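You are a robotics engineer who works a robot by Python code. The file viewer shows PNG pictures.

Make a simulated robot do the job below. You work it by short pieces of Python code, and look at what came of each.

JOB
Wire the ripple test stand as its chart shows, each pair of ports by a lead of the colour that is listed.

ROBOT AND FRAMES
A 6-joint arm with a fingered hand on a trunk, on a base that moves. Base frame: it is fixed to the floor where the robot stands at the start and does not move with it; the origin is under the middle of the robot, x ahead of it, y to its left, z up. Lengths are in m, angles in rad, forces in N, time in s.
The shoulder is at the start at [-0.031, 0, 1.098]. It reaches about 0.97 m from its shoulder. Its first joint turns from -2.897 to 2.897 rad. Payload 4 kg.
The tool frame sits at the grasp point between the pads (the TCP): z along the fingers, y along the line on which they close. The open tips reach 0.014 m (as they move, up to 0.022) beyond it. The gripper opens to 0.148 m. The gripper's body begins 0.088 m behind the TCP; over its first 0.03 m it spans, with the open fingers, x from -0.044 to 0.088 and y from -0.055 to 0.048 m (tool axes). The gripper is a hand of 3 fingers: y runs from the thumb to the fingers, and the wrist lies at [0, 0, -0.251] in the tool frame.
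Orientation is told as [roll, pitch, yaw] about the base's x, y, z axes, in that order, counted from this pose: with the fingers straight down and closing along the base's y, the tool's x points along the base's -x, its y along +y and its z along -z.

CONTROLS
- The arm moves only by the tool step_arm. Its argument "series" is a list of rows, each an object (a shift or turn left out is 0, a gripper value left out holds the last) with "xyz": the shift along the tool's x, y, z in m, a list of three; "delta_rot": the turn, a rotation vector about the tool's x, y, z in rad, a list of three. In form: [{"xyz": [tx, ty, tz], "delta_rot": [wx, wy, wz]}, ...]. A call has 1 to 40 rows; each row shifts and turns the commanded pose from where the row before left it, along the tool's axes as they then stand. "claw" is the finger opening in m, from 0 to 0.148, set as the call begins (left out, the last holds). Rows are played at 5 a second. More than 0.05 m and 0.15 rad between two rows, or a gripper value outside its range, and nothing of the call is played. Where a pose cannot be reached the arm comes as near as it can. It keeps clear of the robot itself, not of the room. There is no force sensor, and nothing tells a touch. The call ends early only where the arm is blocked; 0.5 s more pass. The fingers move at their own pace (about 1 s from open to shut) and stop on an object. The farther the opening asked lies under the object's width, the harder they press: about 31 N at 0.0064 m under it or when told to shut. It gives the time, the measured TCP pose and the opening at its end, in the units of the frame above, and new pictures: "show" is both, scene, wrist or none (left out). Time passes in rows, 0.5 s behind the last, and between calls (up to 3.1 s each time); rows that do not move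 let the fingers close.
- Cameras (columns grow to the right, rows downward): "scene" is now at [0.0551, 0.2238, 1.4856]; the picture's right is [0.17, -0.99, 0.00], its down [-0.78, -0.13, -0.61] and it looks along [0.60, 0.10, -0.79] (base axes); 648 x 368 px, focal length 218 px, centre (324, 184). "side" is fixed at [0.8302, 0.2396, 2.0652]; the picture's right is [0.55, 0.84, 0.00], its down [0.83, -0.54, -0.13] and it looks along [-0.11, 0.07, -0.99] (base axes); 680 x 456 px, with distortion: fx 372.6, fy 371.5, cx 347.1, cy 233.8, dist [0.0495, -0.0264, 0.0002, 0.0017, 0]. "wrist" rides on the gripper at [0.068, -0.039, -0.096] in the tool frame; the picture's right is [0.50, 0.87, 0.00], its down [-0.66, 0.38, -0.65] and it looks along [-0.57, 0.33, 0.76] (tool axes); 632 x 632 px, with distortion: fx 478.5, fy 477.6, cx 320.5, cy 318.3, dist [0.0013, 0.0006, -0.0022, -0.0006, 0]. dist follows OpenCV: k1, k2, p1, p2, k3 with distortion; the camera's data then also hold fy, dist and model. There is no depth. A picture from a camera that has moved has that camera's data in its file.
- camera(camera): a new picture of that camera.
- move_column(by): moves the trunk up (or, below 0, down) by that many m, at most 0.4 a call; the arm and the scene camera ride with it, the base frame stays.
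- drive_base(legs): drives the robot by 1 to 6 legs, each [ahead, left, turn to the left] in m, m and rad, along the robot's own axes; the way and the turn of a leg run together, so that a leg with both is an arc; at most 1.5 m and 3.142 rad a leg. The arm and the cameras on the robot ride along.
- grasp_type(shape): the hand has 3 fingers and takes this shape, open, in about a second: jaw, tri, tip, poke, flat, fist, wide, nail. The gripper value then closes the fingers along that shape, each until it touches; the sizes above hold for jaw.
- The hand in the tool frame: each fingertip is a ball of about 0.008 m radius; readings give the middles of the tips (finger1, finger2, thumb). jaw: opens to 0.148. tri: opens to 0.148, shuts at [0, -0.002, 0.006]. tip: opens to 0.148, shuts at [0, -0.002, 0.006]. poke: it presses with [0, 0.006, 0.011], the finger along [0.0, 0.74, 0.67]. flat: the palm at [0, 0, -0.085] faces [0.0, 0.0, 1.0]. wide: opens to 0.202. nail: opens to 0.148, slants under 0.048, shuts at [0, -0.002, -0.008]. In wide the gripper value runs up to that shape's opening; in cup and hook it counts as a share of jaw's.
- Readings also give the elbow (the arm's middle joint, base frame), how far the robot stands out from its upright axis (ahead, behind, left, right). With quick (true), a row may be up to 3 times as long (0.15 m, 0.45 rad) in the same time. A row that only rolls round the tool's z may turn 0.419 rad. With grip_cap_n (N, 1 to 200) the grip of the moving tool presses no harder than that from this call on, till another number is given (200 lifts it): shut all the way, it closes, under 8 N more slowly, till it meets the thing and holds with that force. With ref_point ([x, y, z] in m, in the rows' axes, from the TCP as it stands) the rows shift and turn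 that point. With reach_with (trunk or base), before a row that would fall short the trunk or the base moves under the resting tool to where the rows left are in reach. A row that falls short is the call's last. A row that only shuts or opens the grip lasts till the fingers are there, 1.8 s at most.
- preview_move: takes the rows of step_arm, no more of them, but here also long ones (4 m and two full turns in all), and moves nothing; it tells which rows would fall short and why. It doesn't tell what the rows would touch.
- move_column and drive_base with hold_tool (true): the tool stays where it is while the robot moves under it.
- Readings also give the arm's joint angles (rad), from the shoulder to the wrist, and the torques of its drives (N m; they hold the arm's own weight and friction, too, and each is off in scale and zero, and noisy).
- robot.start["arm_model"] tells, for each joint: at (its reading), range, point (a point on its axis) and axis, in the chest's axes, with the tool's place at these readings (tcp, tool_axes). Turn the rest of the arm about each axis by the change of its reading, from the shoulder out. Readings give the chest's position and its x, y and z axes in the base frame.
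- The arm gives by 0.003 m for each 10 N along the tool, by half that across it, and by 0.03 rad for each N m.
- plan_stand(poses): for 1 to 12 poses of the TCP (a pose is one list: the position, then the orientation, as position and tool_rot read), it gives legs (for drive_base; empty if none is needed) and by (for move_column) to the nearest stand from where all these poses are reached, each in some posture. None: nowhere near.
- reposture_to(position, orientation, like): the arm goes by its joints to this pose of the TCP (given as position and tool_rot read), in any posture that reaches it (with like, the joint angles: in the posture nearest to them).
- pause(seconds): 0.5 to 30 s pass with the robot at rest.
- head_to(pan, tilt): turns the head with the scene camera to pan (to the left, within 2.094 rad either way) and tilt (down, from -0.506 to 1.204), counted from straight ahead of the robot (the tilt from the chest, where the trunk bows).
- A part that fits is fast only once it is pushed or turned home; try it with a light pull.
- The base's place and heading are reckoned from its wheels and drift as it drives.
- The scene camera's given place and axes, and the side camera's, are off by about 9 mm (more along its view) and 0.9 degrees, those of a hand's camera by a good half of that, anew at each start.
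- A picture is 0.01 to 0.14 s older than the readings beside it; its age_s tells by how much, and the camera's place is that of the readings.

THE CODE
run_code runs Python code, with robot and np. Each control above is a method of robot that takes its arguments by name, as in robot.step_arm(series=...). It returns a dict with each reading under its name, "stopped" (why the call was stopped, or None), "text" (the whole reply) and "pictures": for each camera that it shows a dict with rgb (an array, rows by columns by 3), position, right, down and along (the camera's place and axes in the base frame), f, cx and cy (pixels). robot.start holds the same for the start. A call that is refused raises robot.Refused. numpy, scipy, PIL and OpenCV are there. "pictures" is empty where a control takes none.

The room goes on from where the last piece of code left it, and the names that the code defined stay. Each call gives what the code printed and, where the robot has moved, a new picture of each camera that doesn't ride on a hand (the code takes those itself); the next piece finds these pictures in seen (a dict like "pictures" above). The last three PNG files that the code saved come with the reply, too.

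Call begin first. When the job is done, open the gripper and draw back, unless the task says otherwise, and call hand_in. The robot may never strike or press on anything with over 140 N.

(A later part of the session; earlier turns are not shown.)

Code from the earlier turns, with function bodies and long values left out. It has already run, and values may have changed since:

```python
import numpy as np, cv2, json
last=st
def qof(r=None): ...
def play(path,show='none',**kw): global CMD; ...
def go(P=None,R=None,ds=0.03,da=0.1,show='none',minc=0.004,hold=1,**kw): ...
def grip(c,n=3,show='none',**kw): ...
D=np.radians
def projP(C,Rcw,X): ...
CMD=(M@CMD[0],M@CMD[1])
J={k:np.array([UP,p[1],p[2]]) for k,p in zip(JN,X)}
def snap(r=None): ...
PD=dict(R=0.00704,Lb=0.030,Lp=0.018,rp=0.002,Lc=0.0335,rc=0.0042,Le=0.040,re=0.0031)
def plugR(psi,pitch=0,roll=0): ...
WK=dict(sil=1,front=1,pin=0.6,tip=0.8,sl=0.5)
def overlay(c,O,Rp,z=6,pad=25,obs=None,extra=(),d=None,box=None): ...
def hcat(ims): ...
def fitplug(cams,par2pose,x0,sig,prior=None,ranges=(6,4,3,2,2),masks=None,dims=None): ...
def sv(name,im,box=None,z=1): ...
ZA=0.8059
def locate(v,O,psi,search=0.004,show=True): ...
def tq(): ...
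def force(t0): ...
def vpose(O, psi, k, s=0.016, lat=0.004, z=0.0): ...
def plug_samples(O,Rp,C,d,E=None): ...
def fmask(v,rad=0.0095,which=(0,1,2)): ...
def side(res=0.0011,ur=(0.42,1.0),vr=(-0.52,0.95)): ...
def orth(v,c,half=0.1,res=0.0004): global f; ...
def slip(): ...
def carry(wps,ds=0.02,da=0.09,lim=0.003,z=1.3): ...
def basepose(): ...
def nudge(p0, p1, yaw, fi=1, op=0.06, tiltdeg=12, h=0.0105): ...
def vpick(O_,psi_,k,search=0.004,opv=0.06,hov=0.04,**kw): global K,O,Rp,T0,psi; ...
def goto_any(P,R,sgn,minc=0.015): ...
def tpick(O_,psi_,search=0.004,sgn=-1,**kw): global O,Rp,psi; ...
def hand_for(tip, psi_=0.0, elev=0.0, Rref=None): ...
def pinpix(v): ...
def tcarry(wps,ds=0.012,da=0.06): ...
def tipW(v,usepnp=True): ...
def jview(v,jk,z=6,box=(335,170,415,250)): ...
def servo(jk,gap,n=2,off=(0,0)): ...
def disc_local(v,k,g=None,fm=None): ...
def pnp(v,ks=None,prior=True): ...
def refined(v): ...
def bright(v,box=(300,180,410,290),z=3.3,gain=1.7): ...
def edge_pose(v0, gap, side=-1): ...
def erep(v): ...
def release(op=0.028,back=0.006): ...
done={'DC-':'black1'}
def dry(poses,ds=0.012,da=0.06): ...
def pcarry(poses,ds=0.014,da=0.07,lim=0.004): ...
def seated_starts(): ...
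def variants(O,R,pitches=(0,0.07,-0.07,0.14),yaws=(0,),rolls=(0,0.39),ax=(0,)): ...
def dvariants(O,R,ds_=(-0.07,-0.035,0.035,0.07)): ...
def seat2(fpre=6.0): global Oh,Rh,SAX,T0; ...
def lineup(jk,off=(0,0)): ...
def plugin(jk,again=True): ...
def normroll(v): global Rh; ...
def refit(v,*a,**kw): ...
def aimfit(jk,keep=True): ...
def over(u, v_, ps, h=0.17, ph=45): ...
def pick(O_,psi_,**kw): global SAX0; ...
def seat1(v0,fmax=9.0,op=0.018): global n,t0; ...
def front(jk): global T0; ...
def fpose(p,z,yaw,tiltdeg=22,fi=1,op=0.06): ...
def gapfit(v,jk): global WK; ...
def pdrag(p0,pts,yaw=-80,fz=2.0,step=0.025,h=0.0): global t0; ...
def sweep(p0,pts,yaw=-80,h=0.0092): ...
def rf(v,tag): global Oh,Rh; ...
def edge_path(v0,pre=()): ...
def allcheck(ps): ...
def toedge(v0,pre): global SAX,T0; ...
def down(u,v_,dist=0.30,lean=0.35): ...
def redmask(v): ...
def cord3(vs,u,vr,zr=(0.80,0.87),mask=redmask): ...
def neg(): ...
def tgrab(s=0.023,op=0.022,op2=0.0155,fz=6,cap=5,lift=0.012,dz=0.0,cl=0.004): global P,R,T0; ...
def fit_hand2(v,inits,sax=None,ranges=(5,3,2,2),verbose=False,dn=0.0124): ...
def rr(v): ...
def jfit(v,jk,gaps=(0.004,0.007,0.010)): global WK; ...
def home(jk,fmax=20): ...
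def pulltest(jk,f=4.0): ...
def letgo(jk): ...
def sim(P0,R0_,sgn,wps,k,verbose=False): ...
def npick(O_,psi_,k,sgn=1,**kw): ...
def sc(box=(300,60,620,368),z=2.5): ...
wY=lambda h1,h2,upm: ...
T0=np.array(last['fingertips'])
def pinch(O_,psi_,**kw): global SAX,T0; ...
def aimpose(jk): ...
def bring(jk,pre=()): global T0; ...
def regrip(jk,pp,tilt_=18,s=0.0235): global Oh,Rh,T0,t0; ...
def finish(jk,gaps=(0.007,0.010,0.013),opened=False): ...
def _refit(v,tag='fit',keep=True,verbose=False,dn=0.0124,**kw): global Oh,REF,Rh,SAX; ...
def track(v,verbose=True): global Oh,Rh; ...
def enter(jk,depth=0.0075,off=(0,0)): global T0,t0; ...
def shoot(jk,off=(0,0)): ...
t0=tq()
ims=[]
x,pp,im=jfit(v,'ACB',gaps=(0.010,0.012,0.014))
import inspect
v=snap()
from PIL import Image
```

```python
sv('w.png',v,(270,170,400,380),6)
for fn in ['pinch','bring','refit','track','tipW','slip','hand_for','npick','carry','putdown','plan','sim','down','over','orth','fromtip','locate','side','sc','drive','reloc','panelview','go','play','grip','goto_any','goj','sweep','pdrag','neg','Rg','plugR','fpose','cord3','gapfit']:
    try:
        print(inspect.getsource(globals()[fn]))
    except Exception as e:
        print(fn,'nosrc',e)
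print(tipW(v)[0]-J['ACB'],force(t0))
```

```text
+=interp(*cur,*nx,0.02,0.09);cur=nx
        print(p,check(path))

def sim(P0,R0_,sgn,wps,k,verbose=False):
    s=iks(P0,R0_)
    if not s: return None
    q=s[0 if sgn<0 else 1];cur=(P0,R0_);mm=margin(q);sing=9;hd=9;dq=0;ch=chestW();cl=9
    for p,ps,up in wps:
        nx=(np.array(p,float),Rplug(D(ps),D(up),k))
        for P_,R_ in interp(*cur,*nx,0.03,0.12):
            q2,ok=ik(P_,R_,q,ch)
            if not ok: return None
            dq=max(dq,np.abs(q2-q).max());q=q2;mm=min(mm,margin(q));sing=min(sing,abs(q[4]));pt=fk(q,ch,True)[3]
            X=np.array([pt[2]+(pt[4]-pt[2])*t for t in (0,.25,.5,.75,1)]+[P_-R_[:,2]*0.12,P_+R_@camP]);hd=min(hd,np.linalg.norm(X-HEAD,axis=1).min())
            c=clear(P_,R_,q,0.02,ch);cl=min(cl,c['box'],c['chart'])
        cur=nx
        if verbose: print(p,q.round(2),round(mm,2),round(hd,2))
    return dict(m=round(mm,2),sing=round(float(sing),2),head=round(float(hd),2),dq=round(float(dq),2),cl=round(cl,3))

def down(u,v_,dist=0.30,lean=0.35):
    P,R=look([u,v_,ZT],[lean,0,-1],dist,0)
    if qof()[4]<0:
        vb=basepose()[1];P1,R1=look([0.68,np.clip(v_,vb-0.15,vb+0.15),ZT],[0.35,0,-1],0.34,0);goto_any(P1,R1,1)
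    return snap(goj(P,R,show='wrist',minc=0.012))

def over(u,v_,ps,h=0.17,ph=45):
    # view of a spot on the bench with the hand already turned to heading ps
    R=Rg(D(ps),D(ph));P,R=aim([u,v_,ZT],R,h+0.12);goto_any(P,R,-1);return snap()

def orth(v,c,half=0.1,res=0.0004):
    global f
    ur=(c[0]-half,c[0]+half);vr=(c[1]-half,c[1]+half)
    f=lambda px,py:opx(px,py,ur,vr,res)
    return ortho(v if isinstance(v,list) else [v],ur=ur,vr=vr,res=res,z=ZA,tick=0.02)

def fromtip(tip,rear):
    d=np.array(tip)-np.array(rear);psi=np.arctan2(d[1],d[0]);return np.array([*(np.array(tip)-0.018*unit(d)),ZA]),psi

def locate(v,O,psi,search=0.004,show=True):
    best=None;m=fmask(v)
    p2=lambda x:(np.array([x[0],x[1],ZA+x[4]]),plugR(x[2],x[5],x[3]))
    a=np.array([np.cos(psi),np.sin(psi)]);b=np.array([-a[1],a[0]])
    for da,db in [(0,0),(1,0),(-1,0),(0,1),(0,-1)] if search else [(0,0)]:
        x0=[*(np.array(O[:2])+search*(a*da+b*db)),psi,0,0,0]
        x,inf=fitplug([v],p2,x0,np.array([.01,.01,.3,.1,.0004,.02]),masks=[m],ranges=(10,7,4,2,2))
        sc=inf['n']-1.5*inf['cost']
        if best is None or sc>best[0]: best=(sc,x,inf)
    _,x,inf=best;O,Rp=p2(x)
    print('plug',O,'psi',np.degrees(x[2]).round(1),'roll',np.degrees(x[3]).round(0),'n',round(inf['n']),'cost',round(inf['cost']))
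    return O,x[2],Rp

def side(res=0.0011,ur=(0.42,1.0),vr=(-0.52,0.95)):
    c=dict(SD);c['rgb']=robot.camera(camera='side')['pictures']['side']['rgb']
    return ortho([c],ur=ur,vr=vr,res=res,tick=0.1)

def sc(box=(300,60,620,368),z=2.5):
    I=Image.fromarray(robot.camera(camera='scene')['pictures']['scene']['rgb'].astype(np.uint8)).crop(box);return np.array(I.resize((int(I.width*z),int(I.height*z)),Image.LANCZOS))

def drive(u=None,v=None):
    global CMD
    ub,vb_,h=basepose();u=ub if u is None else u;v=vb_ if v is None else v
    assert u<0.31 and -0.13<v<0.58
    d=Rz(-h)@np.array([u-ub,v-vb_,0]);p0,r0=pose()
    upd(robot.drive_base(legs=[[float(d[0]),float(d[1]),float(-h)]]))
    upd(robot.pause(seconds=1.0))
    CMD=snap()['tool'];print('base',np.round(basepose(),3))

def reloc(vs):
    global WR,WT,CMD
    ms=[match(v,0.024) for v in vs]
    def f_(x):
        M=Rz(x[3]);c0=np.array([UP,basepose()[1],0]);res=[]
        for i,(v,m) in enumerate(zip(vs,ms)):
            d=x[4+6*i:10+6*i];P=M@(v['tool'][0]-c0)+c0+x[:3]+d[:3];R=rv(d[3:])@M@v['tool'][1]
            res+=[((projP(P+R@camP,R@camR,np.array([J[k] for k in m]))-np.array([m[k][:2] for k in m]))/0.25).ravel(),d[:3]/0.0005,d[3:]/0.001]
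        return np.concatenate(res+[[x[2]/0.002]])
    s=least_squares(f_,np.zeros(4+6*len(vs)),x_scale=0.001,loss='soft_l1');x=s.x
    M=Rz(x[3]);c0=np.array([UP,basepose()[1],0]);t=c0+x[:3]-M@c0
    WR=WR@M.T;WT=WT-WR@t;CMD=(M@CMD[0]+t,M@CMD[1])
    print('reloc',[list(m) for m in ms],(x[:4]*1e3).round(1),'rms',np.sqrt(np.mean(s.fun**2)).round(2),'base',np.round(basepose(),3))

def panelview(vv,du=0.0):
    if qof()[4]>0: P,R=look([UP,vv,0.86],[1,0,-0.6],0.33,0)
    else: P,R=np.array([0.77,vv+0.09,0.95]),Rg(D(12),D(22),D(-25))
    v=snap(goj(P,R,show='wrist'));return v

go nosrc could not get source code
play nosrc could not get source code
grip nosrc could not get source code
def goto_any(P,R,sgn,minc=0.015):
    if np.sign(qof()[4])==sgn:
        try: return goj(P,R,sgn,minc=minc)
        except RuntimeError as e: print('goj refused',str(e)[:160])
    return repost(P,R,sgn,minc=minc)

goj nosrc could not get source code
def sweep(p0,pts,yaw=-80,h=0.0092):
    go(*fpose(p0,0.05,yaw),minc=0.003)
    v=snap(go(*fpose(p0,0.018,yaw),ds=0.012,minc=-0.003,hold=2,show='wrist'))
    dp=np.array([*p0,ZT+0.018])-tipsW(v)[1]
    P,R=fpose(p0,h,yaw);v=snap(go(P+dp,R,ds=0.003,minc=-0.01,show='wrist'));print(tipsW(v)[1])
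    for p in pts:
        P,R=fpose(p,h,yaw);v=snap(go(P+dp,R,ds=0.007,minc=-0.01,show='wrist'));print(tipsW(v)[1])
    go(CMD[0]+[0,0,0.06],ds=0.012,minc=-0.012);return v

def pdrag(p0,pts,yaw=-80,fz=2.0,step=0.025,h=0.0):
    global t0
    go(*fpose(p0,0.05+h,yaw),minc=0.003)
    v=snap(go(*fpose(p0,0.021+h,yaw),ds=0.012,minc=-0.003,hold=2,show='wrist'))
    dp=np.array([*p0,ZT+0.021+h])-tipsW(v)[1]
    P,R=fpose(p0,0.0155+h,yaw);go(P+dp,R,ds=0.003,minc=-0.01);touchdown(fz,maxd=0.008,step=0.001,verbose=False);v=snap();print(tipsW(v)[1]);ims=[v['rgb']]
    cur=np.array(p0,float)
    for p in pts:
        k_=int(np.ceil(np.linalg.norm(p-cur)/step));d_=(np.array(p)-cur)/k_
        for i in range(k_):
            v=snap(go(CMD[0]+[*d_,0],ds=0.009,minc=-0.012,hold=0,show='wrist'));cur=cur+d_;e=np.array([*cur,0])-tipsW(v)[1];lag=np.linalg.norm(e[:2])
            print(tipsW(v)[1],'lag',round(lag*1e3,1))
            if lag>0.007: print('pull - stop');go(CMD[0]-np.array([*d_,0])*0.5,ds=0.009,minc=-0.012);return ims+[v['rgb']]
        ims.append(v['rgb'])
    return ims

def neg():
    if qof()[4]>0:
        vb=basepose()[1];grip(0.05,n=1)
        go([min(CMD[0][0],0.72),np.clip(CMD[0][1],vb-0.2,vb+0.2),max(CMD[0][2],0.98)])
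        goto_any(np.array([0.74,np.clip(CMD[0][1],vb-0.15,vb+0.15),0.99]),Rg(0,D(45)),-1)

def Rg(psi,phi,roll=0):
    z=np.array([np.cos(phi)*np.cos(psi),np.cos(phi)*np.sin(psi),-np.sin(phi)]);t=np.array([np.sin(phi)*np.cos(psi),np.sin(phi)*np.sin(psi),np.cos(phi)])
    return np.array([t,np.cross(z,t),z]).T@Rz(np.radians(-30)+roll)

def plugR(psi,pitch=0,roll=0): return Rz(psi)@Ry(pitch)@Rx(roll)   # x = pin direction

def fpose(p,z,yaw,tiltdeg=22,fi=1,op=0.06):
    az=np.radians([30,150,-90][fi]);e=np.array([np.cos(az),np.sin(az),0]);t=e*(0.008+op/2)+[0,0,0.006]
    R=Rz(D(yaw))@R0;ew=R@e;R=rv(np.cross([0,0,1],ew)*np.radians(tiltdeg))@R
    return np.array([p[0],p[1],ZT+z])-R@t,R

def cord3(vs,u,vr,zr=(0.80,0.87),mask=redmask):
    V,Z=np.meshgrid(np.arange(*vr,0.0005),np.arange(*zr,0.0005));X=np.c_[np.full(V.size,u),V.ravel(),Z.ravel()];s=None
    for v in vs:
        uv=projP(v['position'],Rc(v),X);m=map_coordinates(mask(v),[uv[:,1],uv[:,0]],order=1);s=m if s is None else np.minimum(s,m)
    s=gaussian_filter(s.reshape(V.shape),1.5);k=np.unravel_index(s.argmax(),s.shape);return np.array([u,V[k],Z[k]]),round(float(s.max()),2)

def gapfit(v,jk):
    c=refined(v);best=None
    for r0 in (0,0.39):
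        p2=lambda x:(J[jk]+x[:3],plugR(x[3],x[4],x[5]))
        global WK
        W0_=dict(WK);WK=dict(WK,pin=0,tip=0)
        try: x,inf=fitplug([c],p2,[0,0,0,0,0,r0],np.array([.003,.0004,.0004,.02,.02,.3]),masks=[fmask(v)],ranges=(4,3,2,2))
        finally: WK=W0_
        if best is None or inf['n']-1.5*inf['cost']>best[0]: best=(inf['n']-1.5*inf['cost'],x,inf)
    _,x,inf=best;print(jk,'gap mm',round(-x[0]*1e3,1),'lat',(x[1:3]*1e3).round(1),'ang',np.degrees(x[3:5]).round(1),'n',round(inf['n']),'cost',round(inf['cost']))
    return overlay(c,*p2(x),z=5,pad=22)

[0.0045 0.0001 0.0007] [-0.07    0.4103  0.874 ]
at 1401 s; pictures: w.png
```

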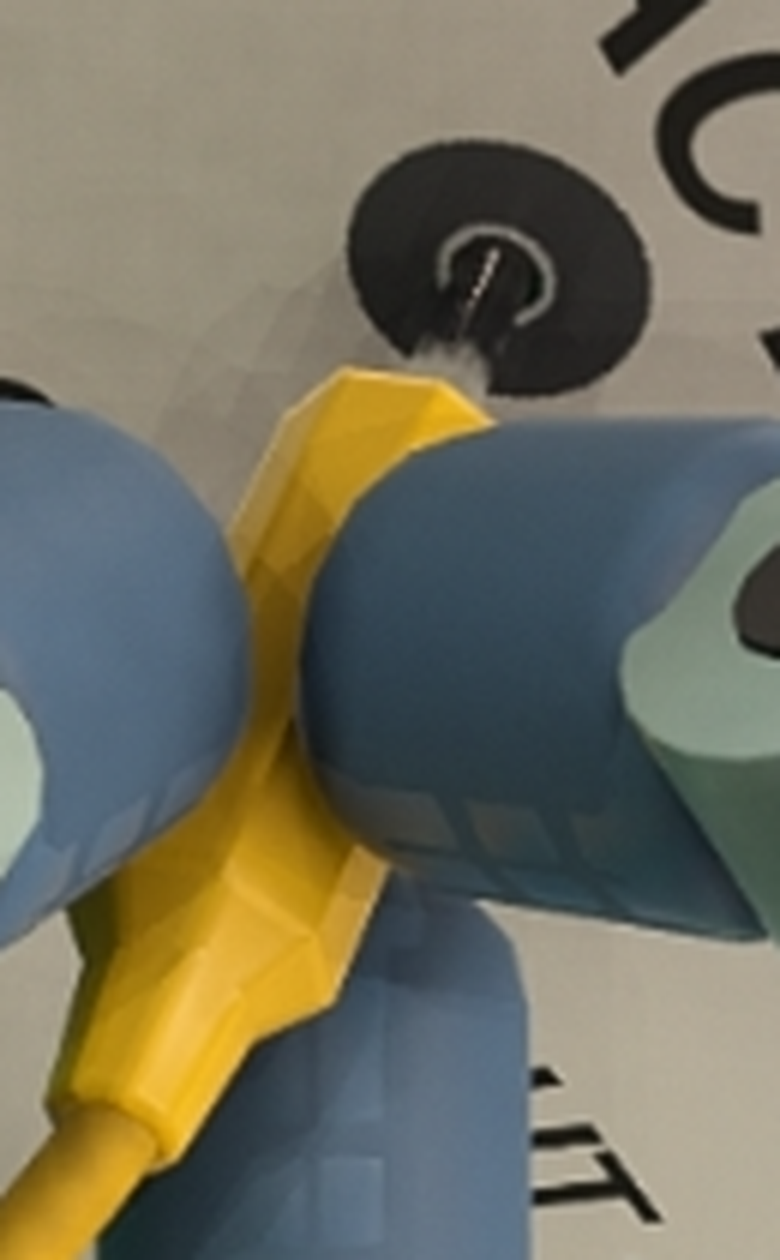

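```python
v,i1=home('ACB')
print(rr(v))
sv('a.png',hcat([v['rgb'],i1]))
```

```text
[(5.5, 2.7, 1.4), (6.5, 2.0, 0.6), (8.0, 6.7, 1.4), (10.6, 5.2, 1.3), (12.6, 6.1, 2.2), (13.1, 8.4, 2.0), (13.8, 9.1, 2.1), (14.1, 12.5, 2.8), (15.8, 16.8, 4.0), (20.2, 13.1, 3.3), (20.5, 14.7, 1.9), (21.3, 21.5, 1.7)] lat [0.8 3.9] [-21.5   0.7   1.7] slip 1.2
[ 7.6 13.8 11.9]
at 1408 s; pictures: scene, side, a.png
```

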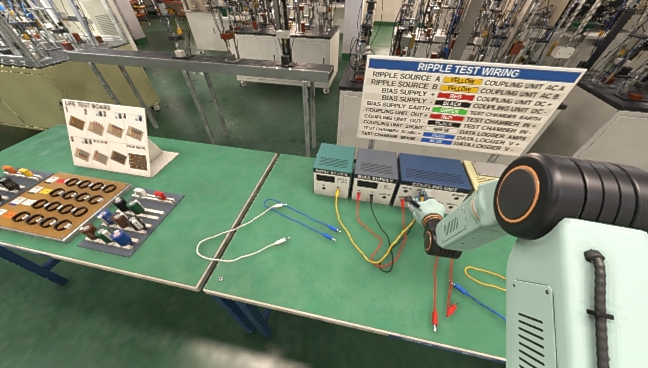

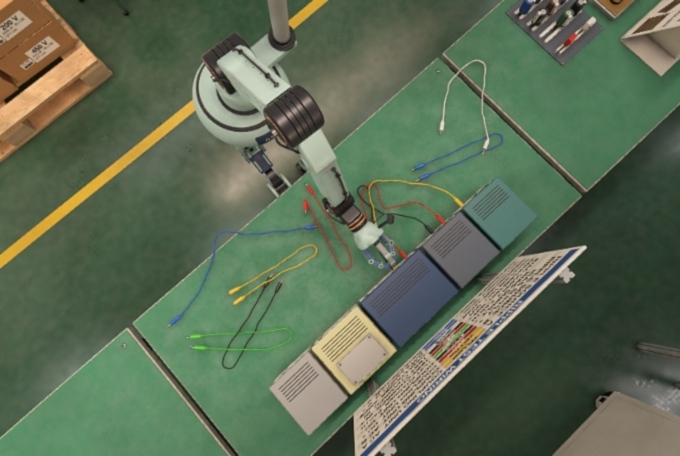

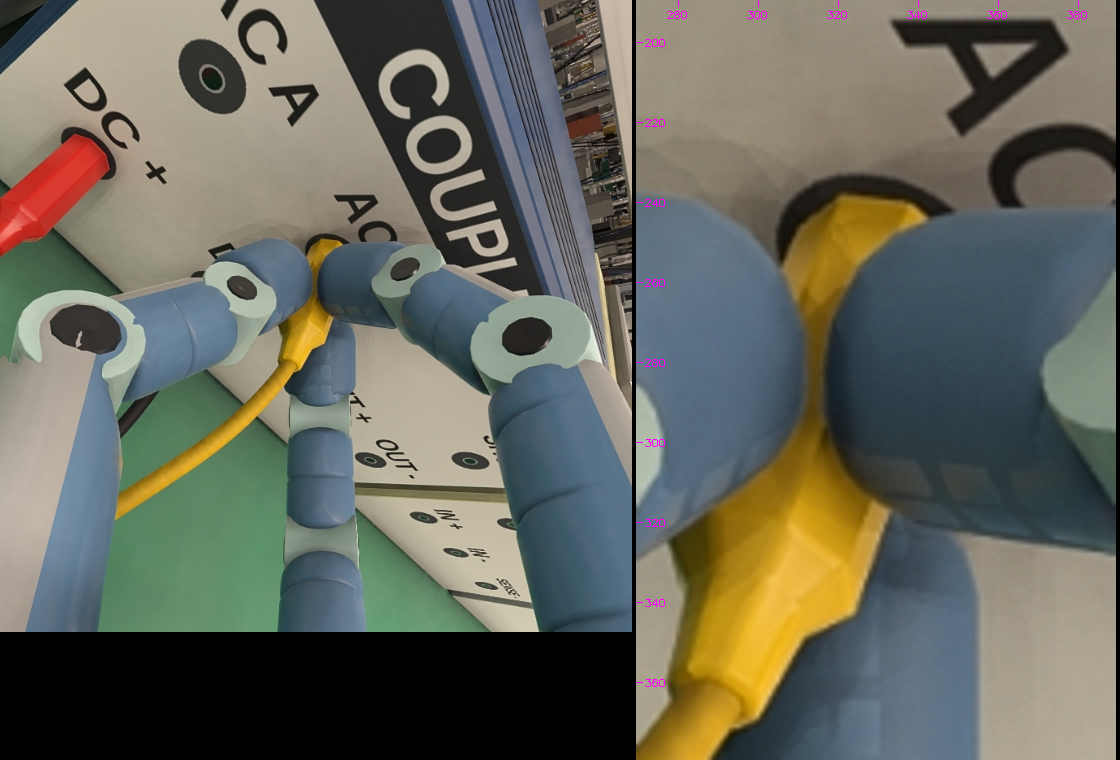

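```python
pulltest('ACB');x,i2=letgo('ACB')
v=snap()
sv('a.png',hcat([v['rgb'],i2]))
```

```text
pull [ 4.7  1.3 -1.3] depth 19.3
re-press [-9.2  1.1  1.5]
ACB gap mm 0.3 lat [0.2 0.1] yaw,pitch [0.1 0.1] score 44.3
at 1416 s; pictures: scene, side, a.png
```

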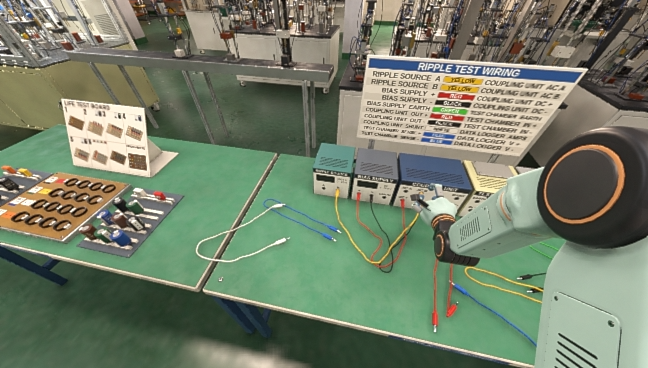

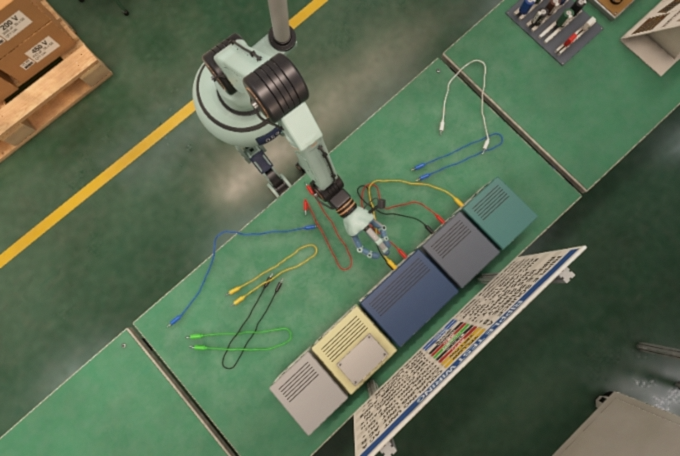

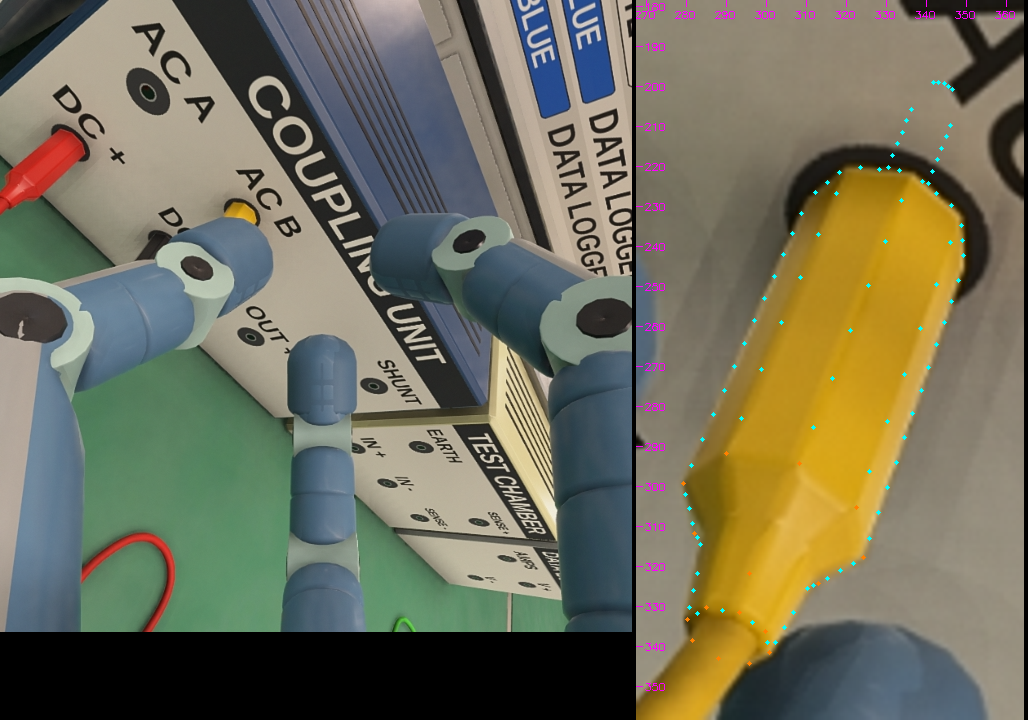

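```python
done['ACB']='Y1'
def enter(jk,depth=0.0075,off=(0,0)):
    global t0,T0
    ims=[];v=snap();r0=rr(v)[1:].mean();p_=pinpix(v).astype(int);log=[];res=False;tb=[tq()];t0=tb[0];off=np.array(off)*1e-3
    d=tipW(v)[0]-J[jk];nh=0
    for i in range(30):
        e=d[1:]-off;g=0.6 if i<2 else 0.4 if d[0]<0.0008 else 0.25
        fw=0.0015 if (d[0]<-0.0035 or d[0]>0.0015) else 0.001
        if -0.003<d[0]<-0.0004 and np.linalg.norm(e)>0.0006 and nh<5: fw=0.0;nh+=1
        v=snap(play([(CMD[0]+[fw,*(-g*e)]-np.array([0,0,0.0003*(d[0]>0.002)]),CMD[1])],show='wrist'))
        d=tipW(v)[0]-J[jk]
        if d[0]<-0.0013: tb.append(tq());t0=np.mean(tb[-4:],0)
        F=force(t0);dr=r0-rr(v)[1:].mean()
        log.append((d*1e3).round(1).tolist()+[round(float(-F[0]),1),round(float(dr),1)]);ims.append(jview(v,jk,3,(p_[0]-45,p_[1]-30,p_[0]+30,p_[1]+60)))
        if d[0]>depth or (d[0]>0.0062 and (F[0]<-5 or dr>1.5)): res=True;break
        if -F[0]>(3.5 if d[0]<0.0015 else 5 if d[0]<0.004 else 7) or dr>2.2: break
    print(log);return res,ims[-8:]
def jfit(v,jk,gaps=(0.004,0.007,0.010),angs=((0,-0.02),(0,-0.07),(0.07,-0.06),(-0.07,-0.06))):
    global WK,JSC
    c=refined(v);best=None;W0_=dict(WK);WK=dict(WK,pin=0,tip=0,front=0.5);m_=fmask(v)
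    p2=lambda x:(J[jk]+[0.008,x[1],x[2]]+plugR(x[3],x[4])[:,0]*(x[0]-0.008),plugR(x[3],x[4],x[5]))
    try:
        for g_ in gaps:
          for ya,pi_ in (angs if g_>0.005 else angs[:1]):
            for r0 in (0,0.39):
                x,inf=fitplug([c],p2,[-g_,0,0,ya,pi_,r0],np.array([.003,.0004,.0004,.04,.04,.3]),masks=[m_],ranges=(5,3,2,2))
                O,Rp=p2(x);C,Rk,E,mm,nr,w=inf['obs'][0];e=((projP(C,Rk,plug_samples(O,Rp,C,PD,E)[0])-mm)*nr).sum(1);sc=float((w*np.exp(-0.5*(e/0.7)**2)).sum())
                if best is None or sc>best[0]: best=(sc,x)
    finally: WK=W0_
    sc,x=best;JSC=sc;print(jk,'gap mm',round(-x[0]*1e3,1),'lat',(x[1:3]*1e3).round(1),'yaw,pitch',np.degrees(x[3:5]).round(1),'score',round(sc,1))
    return x,p2(x),overlay(c,*p2(x),z=4,pad=22)
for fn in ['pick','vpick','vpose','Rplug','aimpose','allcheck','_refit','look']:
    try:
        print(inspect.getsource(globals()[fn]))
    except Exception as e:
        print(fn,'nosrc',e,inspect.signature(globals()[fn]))
go([0.72,0.36,1.02])
sv('a.png',side())
```

```text
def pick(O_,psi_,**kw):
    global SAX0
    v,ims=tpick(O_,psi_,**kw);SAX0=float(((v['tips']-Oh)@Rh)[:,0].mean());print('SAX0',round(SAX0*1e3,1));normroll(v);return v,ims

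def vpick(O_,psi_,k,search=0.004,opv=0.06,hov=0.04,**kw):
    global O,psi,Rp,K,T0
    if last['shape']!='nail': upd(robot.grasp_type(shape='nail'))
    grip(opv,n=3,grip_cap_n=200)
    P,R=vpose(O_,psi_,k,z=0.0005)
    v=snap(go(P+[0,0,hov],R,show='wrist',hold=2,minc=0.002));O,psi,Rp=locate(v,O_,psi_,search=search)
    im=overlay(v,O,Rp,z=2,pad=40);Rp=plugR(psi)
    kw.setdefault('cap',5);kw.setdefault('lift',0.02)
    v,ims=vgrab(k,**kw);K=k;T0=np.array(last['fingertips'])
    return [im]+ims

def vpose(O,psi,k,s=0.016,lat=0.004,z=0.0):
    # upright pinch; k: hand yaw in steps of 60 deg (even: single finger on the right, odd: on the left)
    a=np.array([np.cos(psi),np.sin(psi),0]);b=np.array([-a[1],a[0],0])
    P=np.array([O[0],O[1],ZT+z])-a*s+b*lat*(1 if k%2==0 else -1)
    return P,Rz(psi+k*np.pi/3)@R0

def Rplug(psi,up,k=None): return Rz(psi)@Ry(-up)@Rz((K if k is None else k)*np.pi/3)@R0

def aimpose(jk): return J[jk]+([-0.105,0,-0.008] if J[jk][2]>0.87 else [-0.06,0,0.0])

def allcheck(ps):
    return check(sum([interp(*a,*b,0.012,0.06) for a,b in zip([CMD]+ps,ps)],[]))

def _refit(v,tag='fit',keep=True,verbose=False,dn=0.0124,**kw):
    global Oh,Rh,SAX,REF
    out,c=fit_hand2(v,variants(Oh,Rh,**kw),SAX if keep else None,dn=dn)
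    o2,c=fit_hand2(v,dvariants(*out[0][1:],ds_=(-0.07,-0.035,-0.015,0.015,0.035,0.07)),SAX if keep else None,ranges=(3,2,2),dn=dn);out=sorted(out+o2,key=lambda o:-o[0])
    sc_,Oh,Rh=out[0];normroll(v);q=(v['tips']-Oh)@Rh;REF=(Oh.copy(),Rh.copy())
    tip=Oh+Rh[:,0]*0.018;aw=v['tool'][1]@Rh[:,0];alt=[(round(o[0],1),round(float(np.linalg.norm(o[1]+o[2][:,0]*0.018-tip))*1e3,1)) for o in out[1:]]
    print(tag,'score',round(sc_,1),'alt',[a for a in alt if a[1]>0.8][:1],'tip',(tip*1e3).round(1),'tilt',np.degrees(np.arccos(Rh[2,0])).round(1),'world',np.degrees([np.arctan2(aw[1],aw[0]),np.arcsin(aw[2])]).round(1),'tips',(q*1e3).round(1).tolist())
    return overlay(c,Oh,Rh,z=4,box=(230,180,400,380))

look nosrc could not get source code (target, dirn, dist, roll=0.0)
at 1418 s; pictures: scene, side, a.png
```

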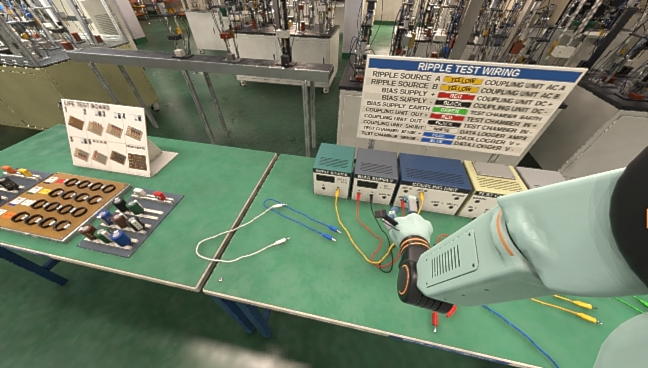

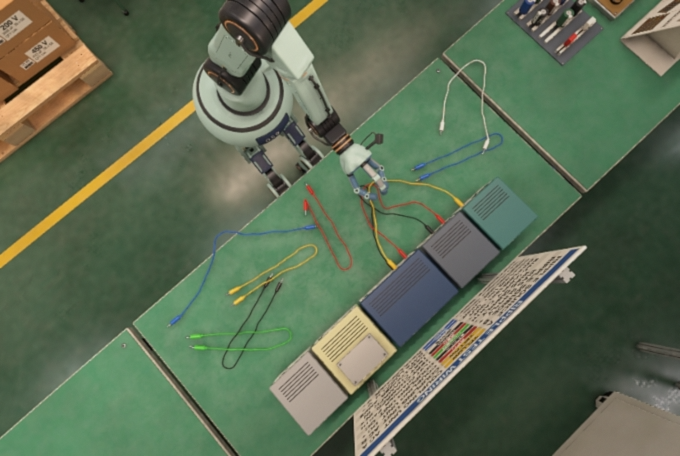

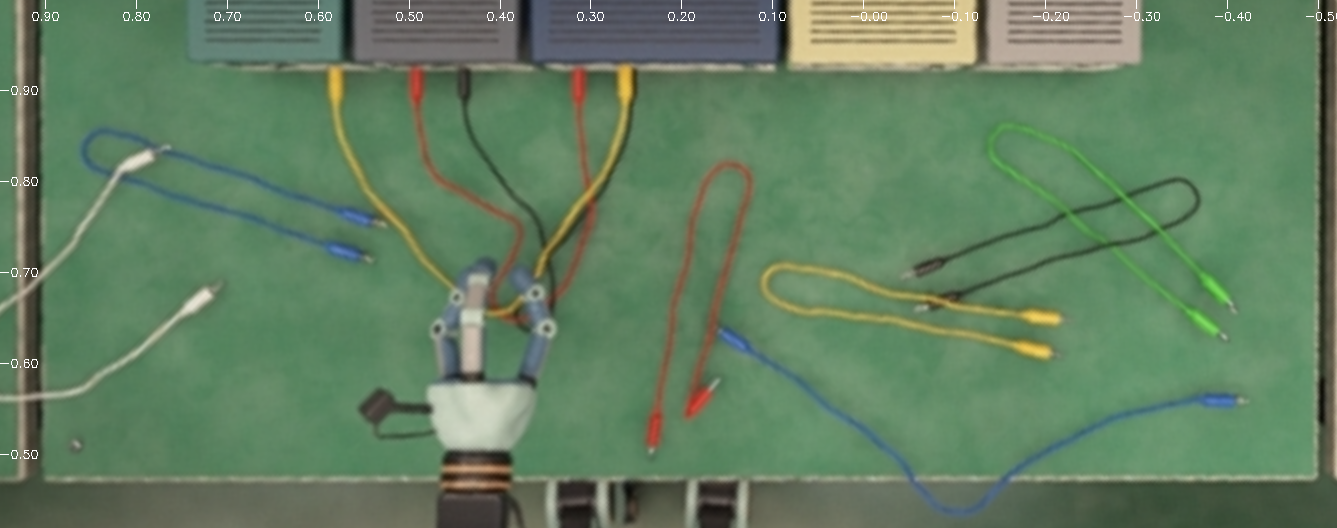

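```python
print(last['shape'],last['opening'],qof().round(2),basepose())
v=down(0.65,-0.14,0.30)
im=orth(v,(0.65,-0.13),0.14,0.0003)
sv('a.png',hcat([v['rgb'],im]))
```

```text
tip 0.0298 [-0.27  0.26  2.52  0.31 -1.07  0.93] (np.float64(0.23099106040001155), np.float64(0.2797202001746663), np.float64(0.0022545019670197897))
at 1423 s; pictures: scene, side, a.png
```

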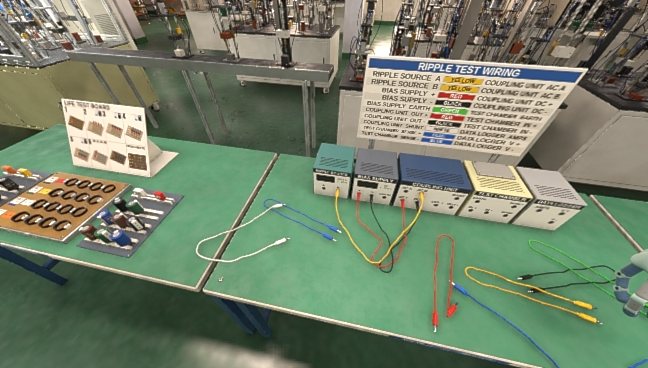

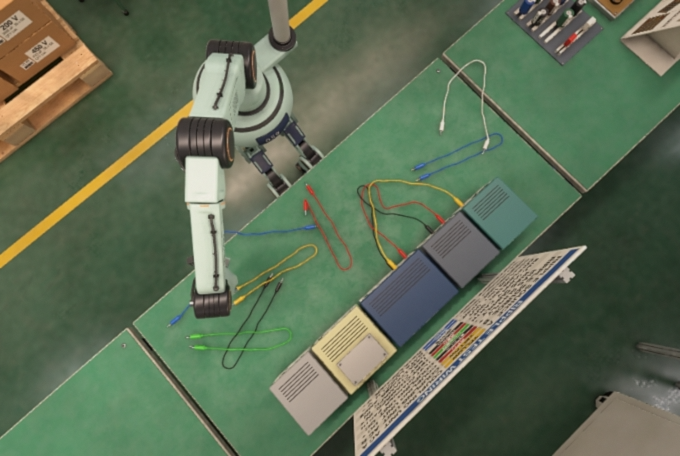

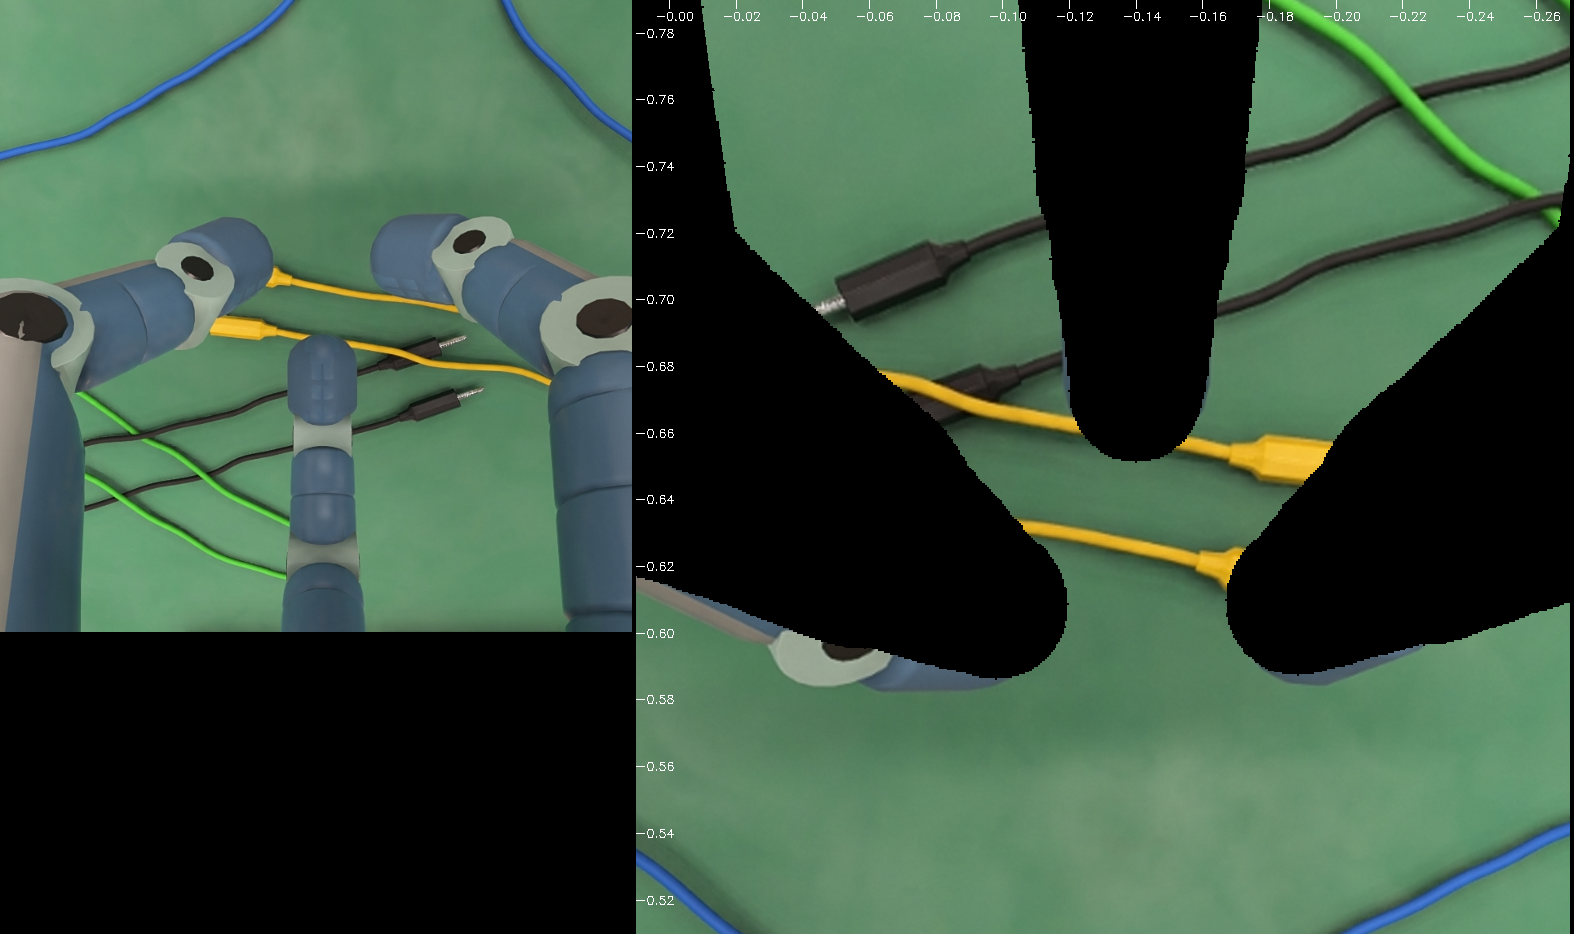

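```python
v=snap(grip(0.14,n=4,grip_cap_n=200,show='wrist'))
im=orth(v,(0.65,-0.17),0.1,0.0003)
Oy,psy,Rp_=locate(v,[0.650,-0.212,ZA],D(-96),search=0.004)
sv('a.png',hcat([im,overlay(v,Oy,Rp_,z=4,pad=40)]))
wps=[((0.65,-0.15,0.95),-90,20),((0.66,-0.02,1.15),-80,45),((0.66,0.05,1.35),-70,55),((0.66,0.10,1.53),-60,55),((0.64,0.30,1.53),-40,55),((0.60,0.44,1.50),-20,55),((0.58,0.48,1.40),-20,55),((0.57,0.60,1.25),-20,50),((0.57,0.72,1.12),-20,45),((0.64,0.72,1.02),-40,35),((0.65,0.62,0.92),-80,20),((0.63,0.52,0.83),-90,0)]
for k in (-2,-1,0,1):
    P0,R0_=vpose(Oy,psy,k,z=0.02)
    print(k,sim(P0,R0_,1,wps,k),sim(P0,R0_,1,wps[:4],k))
```

```text
plug [ 0.6502 -0.208   0.8058] psi -97.1 roll 26.0 n 56 cost 32
-2 {'m': 0.08, 'sing': 0.56, 'head': 0.06, 'dq': 0.14, 'cl': 0.157} {'m': 0.51, 'sing': 0.71, 'head': 0.23, 'dq': 0.14, 'cl': 0.157}
-1 {'m': 0.33, 'sing': 0.56, 'head': 0.06, 'dq': 0.14, 'cl': 0.199} {'m': 0.51, 'sing': 0.71, 'head': 0.23, 'dq': 0.14, 'cl': 0.199}
0 {'m': 0.33, 'sing': 0.56, 'head': 0.06, 'dq': 0.14, 'cl': 0.217} {'m': 0.51, 'sing': 0.71, 'head': 0.23, 'dq': 0.14, 'cl': 0.217}
1 {'m': 0.33, 'sing': 0.56, 'head': 0.06, 'dq': 0.14, 'cl': 0.216} {'m': 0.51, 'sing': 0.71, 'head': 0.23, 'dq': 0.14, 'cl': 0.216}
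at 1425 s; pictures: scene, side, a.png
```

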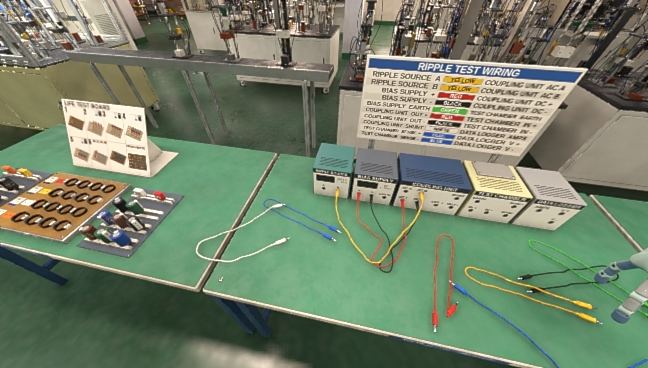

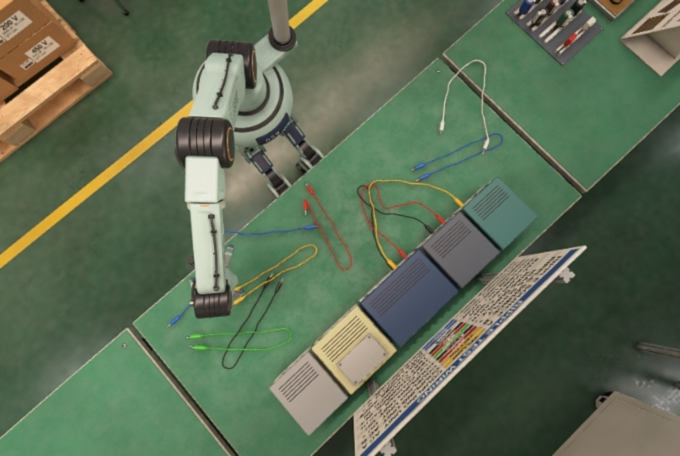

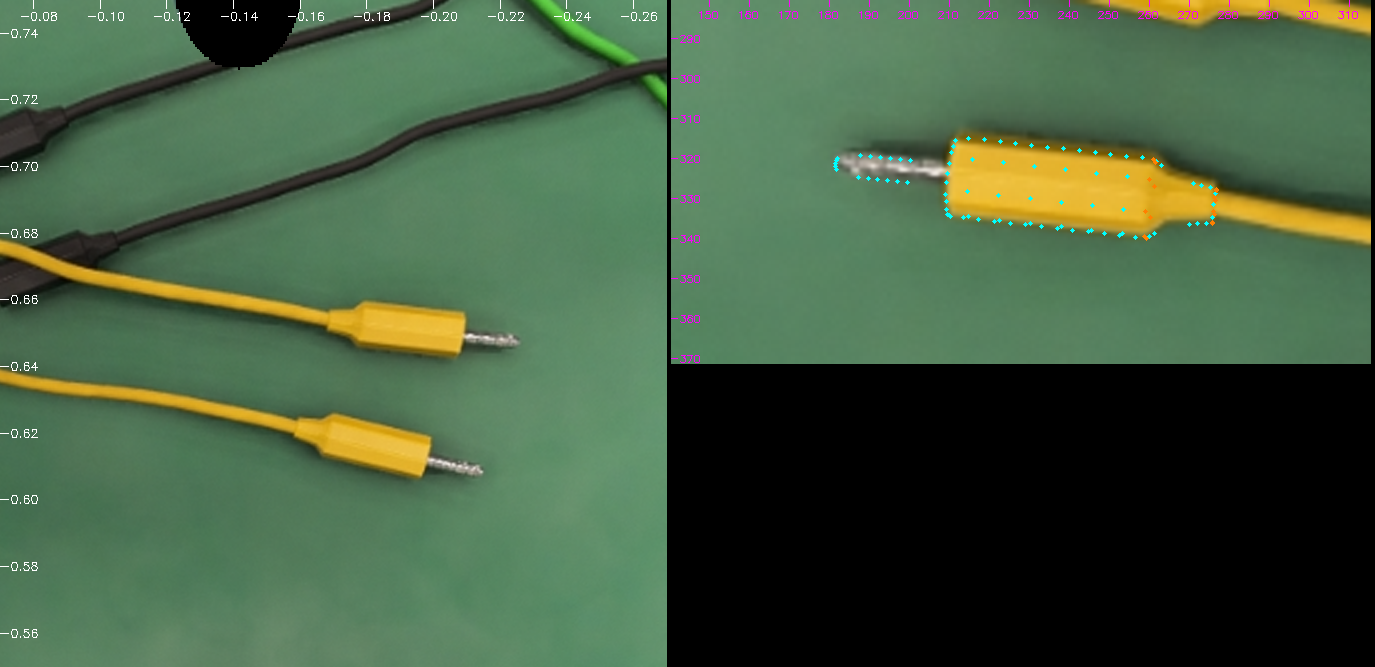

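```python
up_=[((0.65,-0.15,0.95),-90,20),((0.66,-0.02,1.15),-80,45),((0.66,0.05,1.35),-60,55),((0.67,0.10,1.53),-30,55)]
for hd in (20,35,50):
  for u0 in (0.60,0.63):
    dn_=[((0.66,0.30,1.53),hd*0.6,55),((u0,0.44,1.50),hd,55),((u0-0.01,0.50,1.40),hd,55),((0.58,0.62,1.25),hd+10,50),((0.58,0.74,1.12),hd+10,45),((0.65,0.74,1.02),0,35),((0.66,0.63,0.92),-60,20),((0.64,0.53,0.83),-80,0)]
    for k in (-1,0):
        P0,R0_=vpose(Oy,psy,k,z=0.02)
        print(hd,u0,k,sim(P0,R0_,1,up_+dn_,k))
```

```text
20 0.6 -1 {'m': 0.55, 'sing': 0.55, 'head': 0.11, 'dq': 0.15, 'cl': 0.199}
20 0.6 0 {'m': 0.55, 'sing': 0.55, 'head': 0.11, 'dq': 0.15, 'cl': 0.217}
20 0.63 -1 {'m': 0.55, 'sing': 0.55, 'head': 0.12, 'dq': 0.15, 'cl': 0.199}
20 0.63 0 {'m': 0.55, 'sing': 0.55, 'head': 0.12, 'dq': 0.15, 'cl': 0.217}
35 0.6 -1 {'m': 0.53, 'sing': 0.3, 'head': 0.12, 'dq': 0.21, 'cl': 0.199}
35 0.6 0 {'m': 0.53, 'sing': 0.3, 'head': 0.12, 'dq': 0.21, 'cl': 0.217}
35 0.63 -1 {'m': 0.53, 'sing': 0.3, 'head': 0.12, 'dq': 0.21, 'cl': 0.199}
35 0.63 0 {'m': 0.53, 'sing': 0.3, 'head': 0.12, 'dq': 0.21, 'cl': 0.217}
50 0.6 -1 {'m': 0.56, 'sing': 0.21, 'head': 0.13, 'dq': 0.57, 'cl': 0.199}
50 0.6 0 {'m': 0.56, 'sing': 0.21, 'head': 0.13, 'dq': 0.57, 'cl': 0.217}
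50 0.63 -1 {'m': 0.56, 'sing': 0.21, 'head': 0.13, 'dq': 0.57, 'cl': 0.199}
50 0.63 0 {'m': 0.56, 'sing': 0.21, 'head': 0.13, 'dq': 0.57, 'cl': 0.217}
at 1425 s; pictures: none, as the robot has not moved
```

```python
ims=npick(Oy,psy,-1)
sv('a.png',hcat(ims));print(rr(snap()),last['opening'])
```

```text
plug [ 0.6504 -0.2079  0.8061] psi -96.5 roll 0.0 n 56 cost 11
down op 0.0262 err [-0.8  1.7 -1.2] tq [2.56, -21.92, 0.95, -5.49, -0.05, -0.07, -0.17] [[-15.9, 15.2, 2.1], [0.5, -14.1, 1.9], [-34.8, -16.4, 1.2]]
shut op 0.0163 err [-0.7  1.3 -2.3] tq [2.84, -22.98, 1.08, -5.48, -0.04, 0.21, -0.14] [[-16.5, 11.1, 1.1], [-7.3, -11.2, 2.3], [-29.3, -12.0, 2.2]]
up op 0.0156 err [ 0.6  2.  15.7] tq [2.1, -25.37, 1.37, -6.71, -0.04, 0.14, -0.08] [[-17.6, 12.7, 18.5], [-7.5, -10.5, 18.6], [-30.3, -11.2, 18.7]]
[16.3 11.8 15.3] 0.0156
at 1446 s; pictures: scene, side, a.png
```

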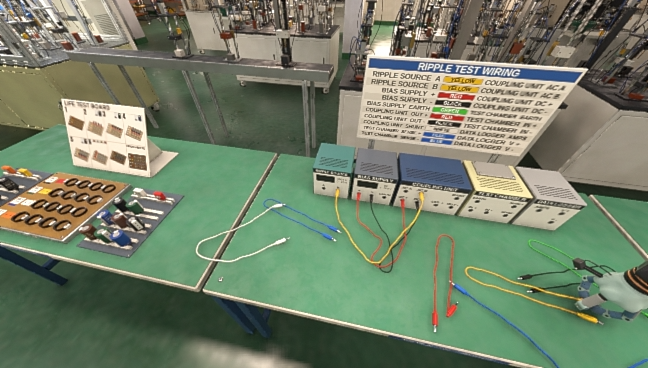

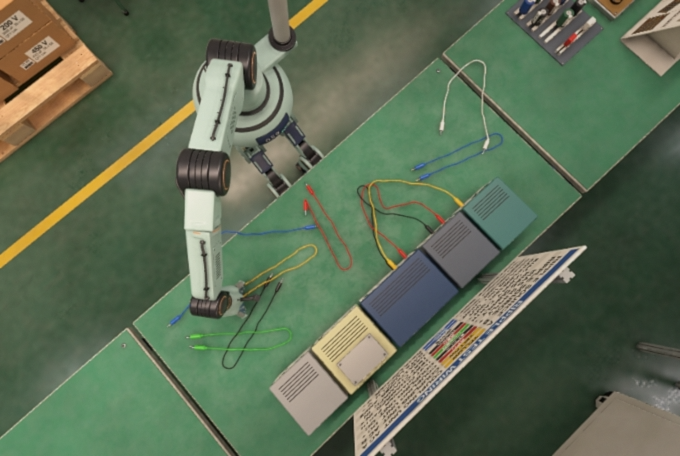

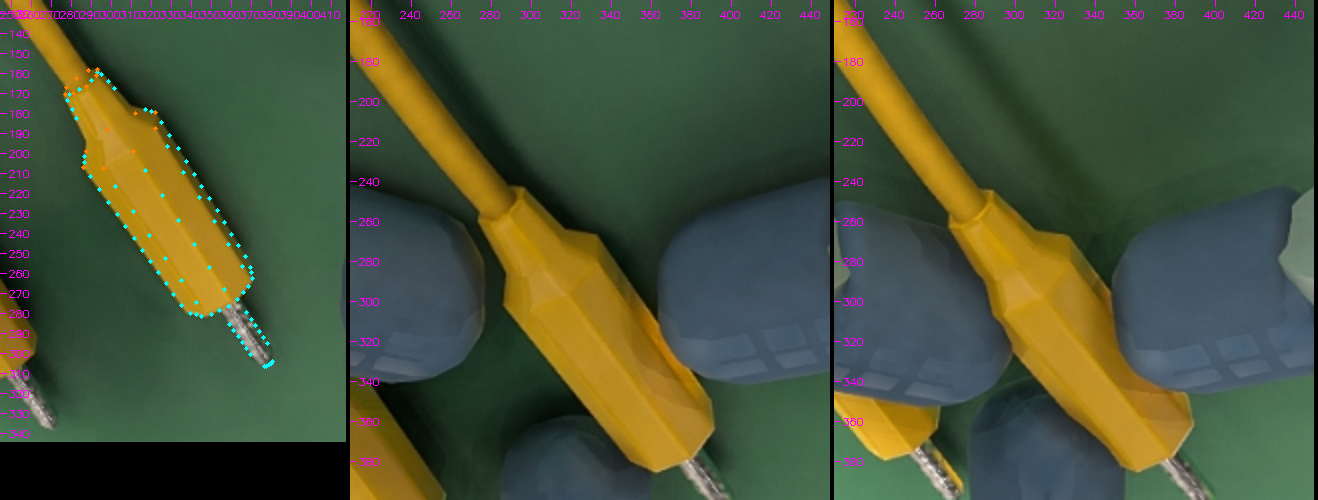

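```python
ims=carry([((0.65,-0.17,0.90),-92,15),((0.65,-0.12,1.0),-88,35),((0.655,-0.03,1.15),-80,48)])
s1=sc((380,60,648,368),2.2)
if slip()<0.003:
    ims+=carry([((0.66,0.0,1.33),-60,55)]);s2=sc((380,60,648,368),2.2)
    sv('b.png',hcat([s1,s2]))
sv('a.png',hcat(ims))
```

```text
[ 0.65 -0.17  0.9 ] slip 1.4 op 0.0155 q [ 0.73  0.7   1.42 -0.15  0.74  0.48]
[ 0.65 -0.12  1.  ] slip 1.4 op 0.0155 q [ 0.55  0.41  1.73 -0.75  0.66  1.04]
[ 0.66 -0.03  1.15] slip 1.4 op 0.0155 q [ 0.32  0.08  1.86 -0.96  0.86  1.14]
[0.66 0.   1.33] slip 1.4 op 0.0155 q [ 0.34 -0.18  1.71 -0.76  0.83  0.55]
at 1455 s; pictures: scene, side, b.png, a.png
```

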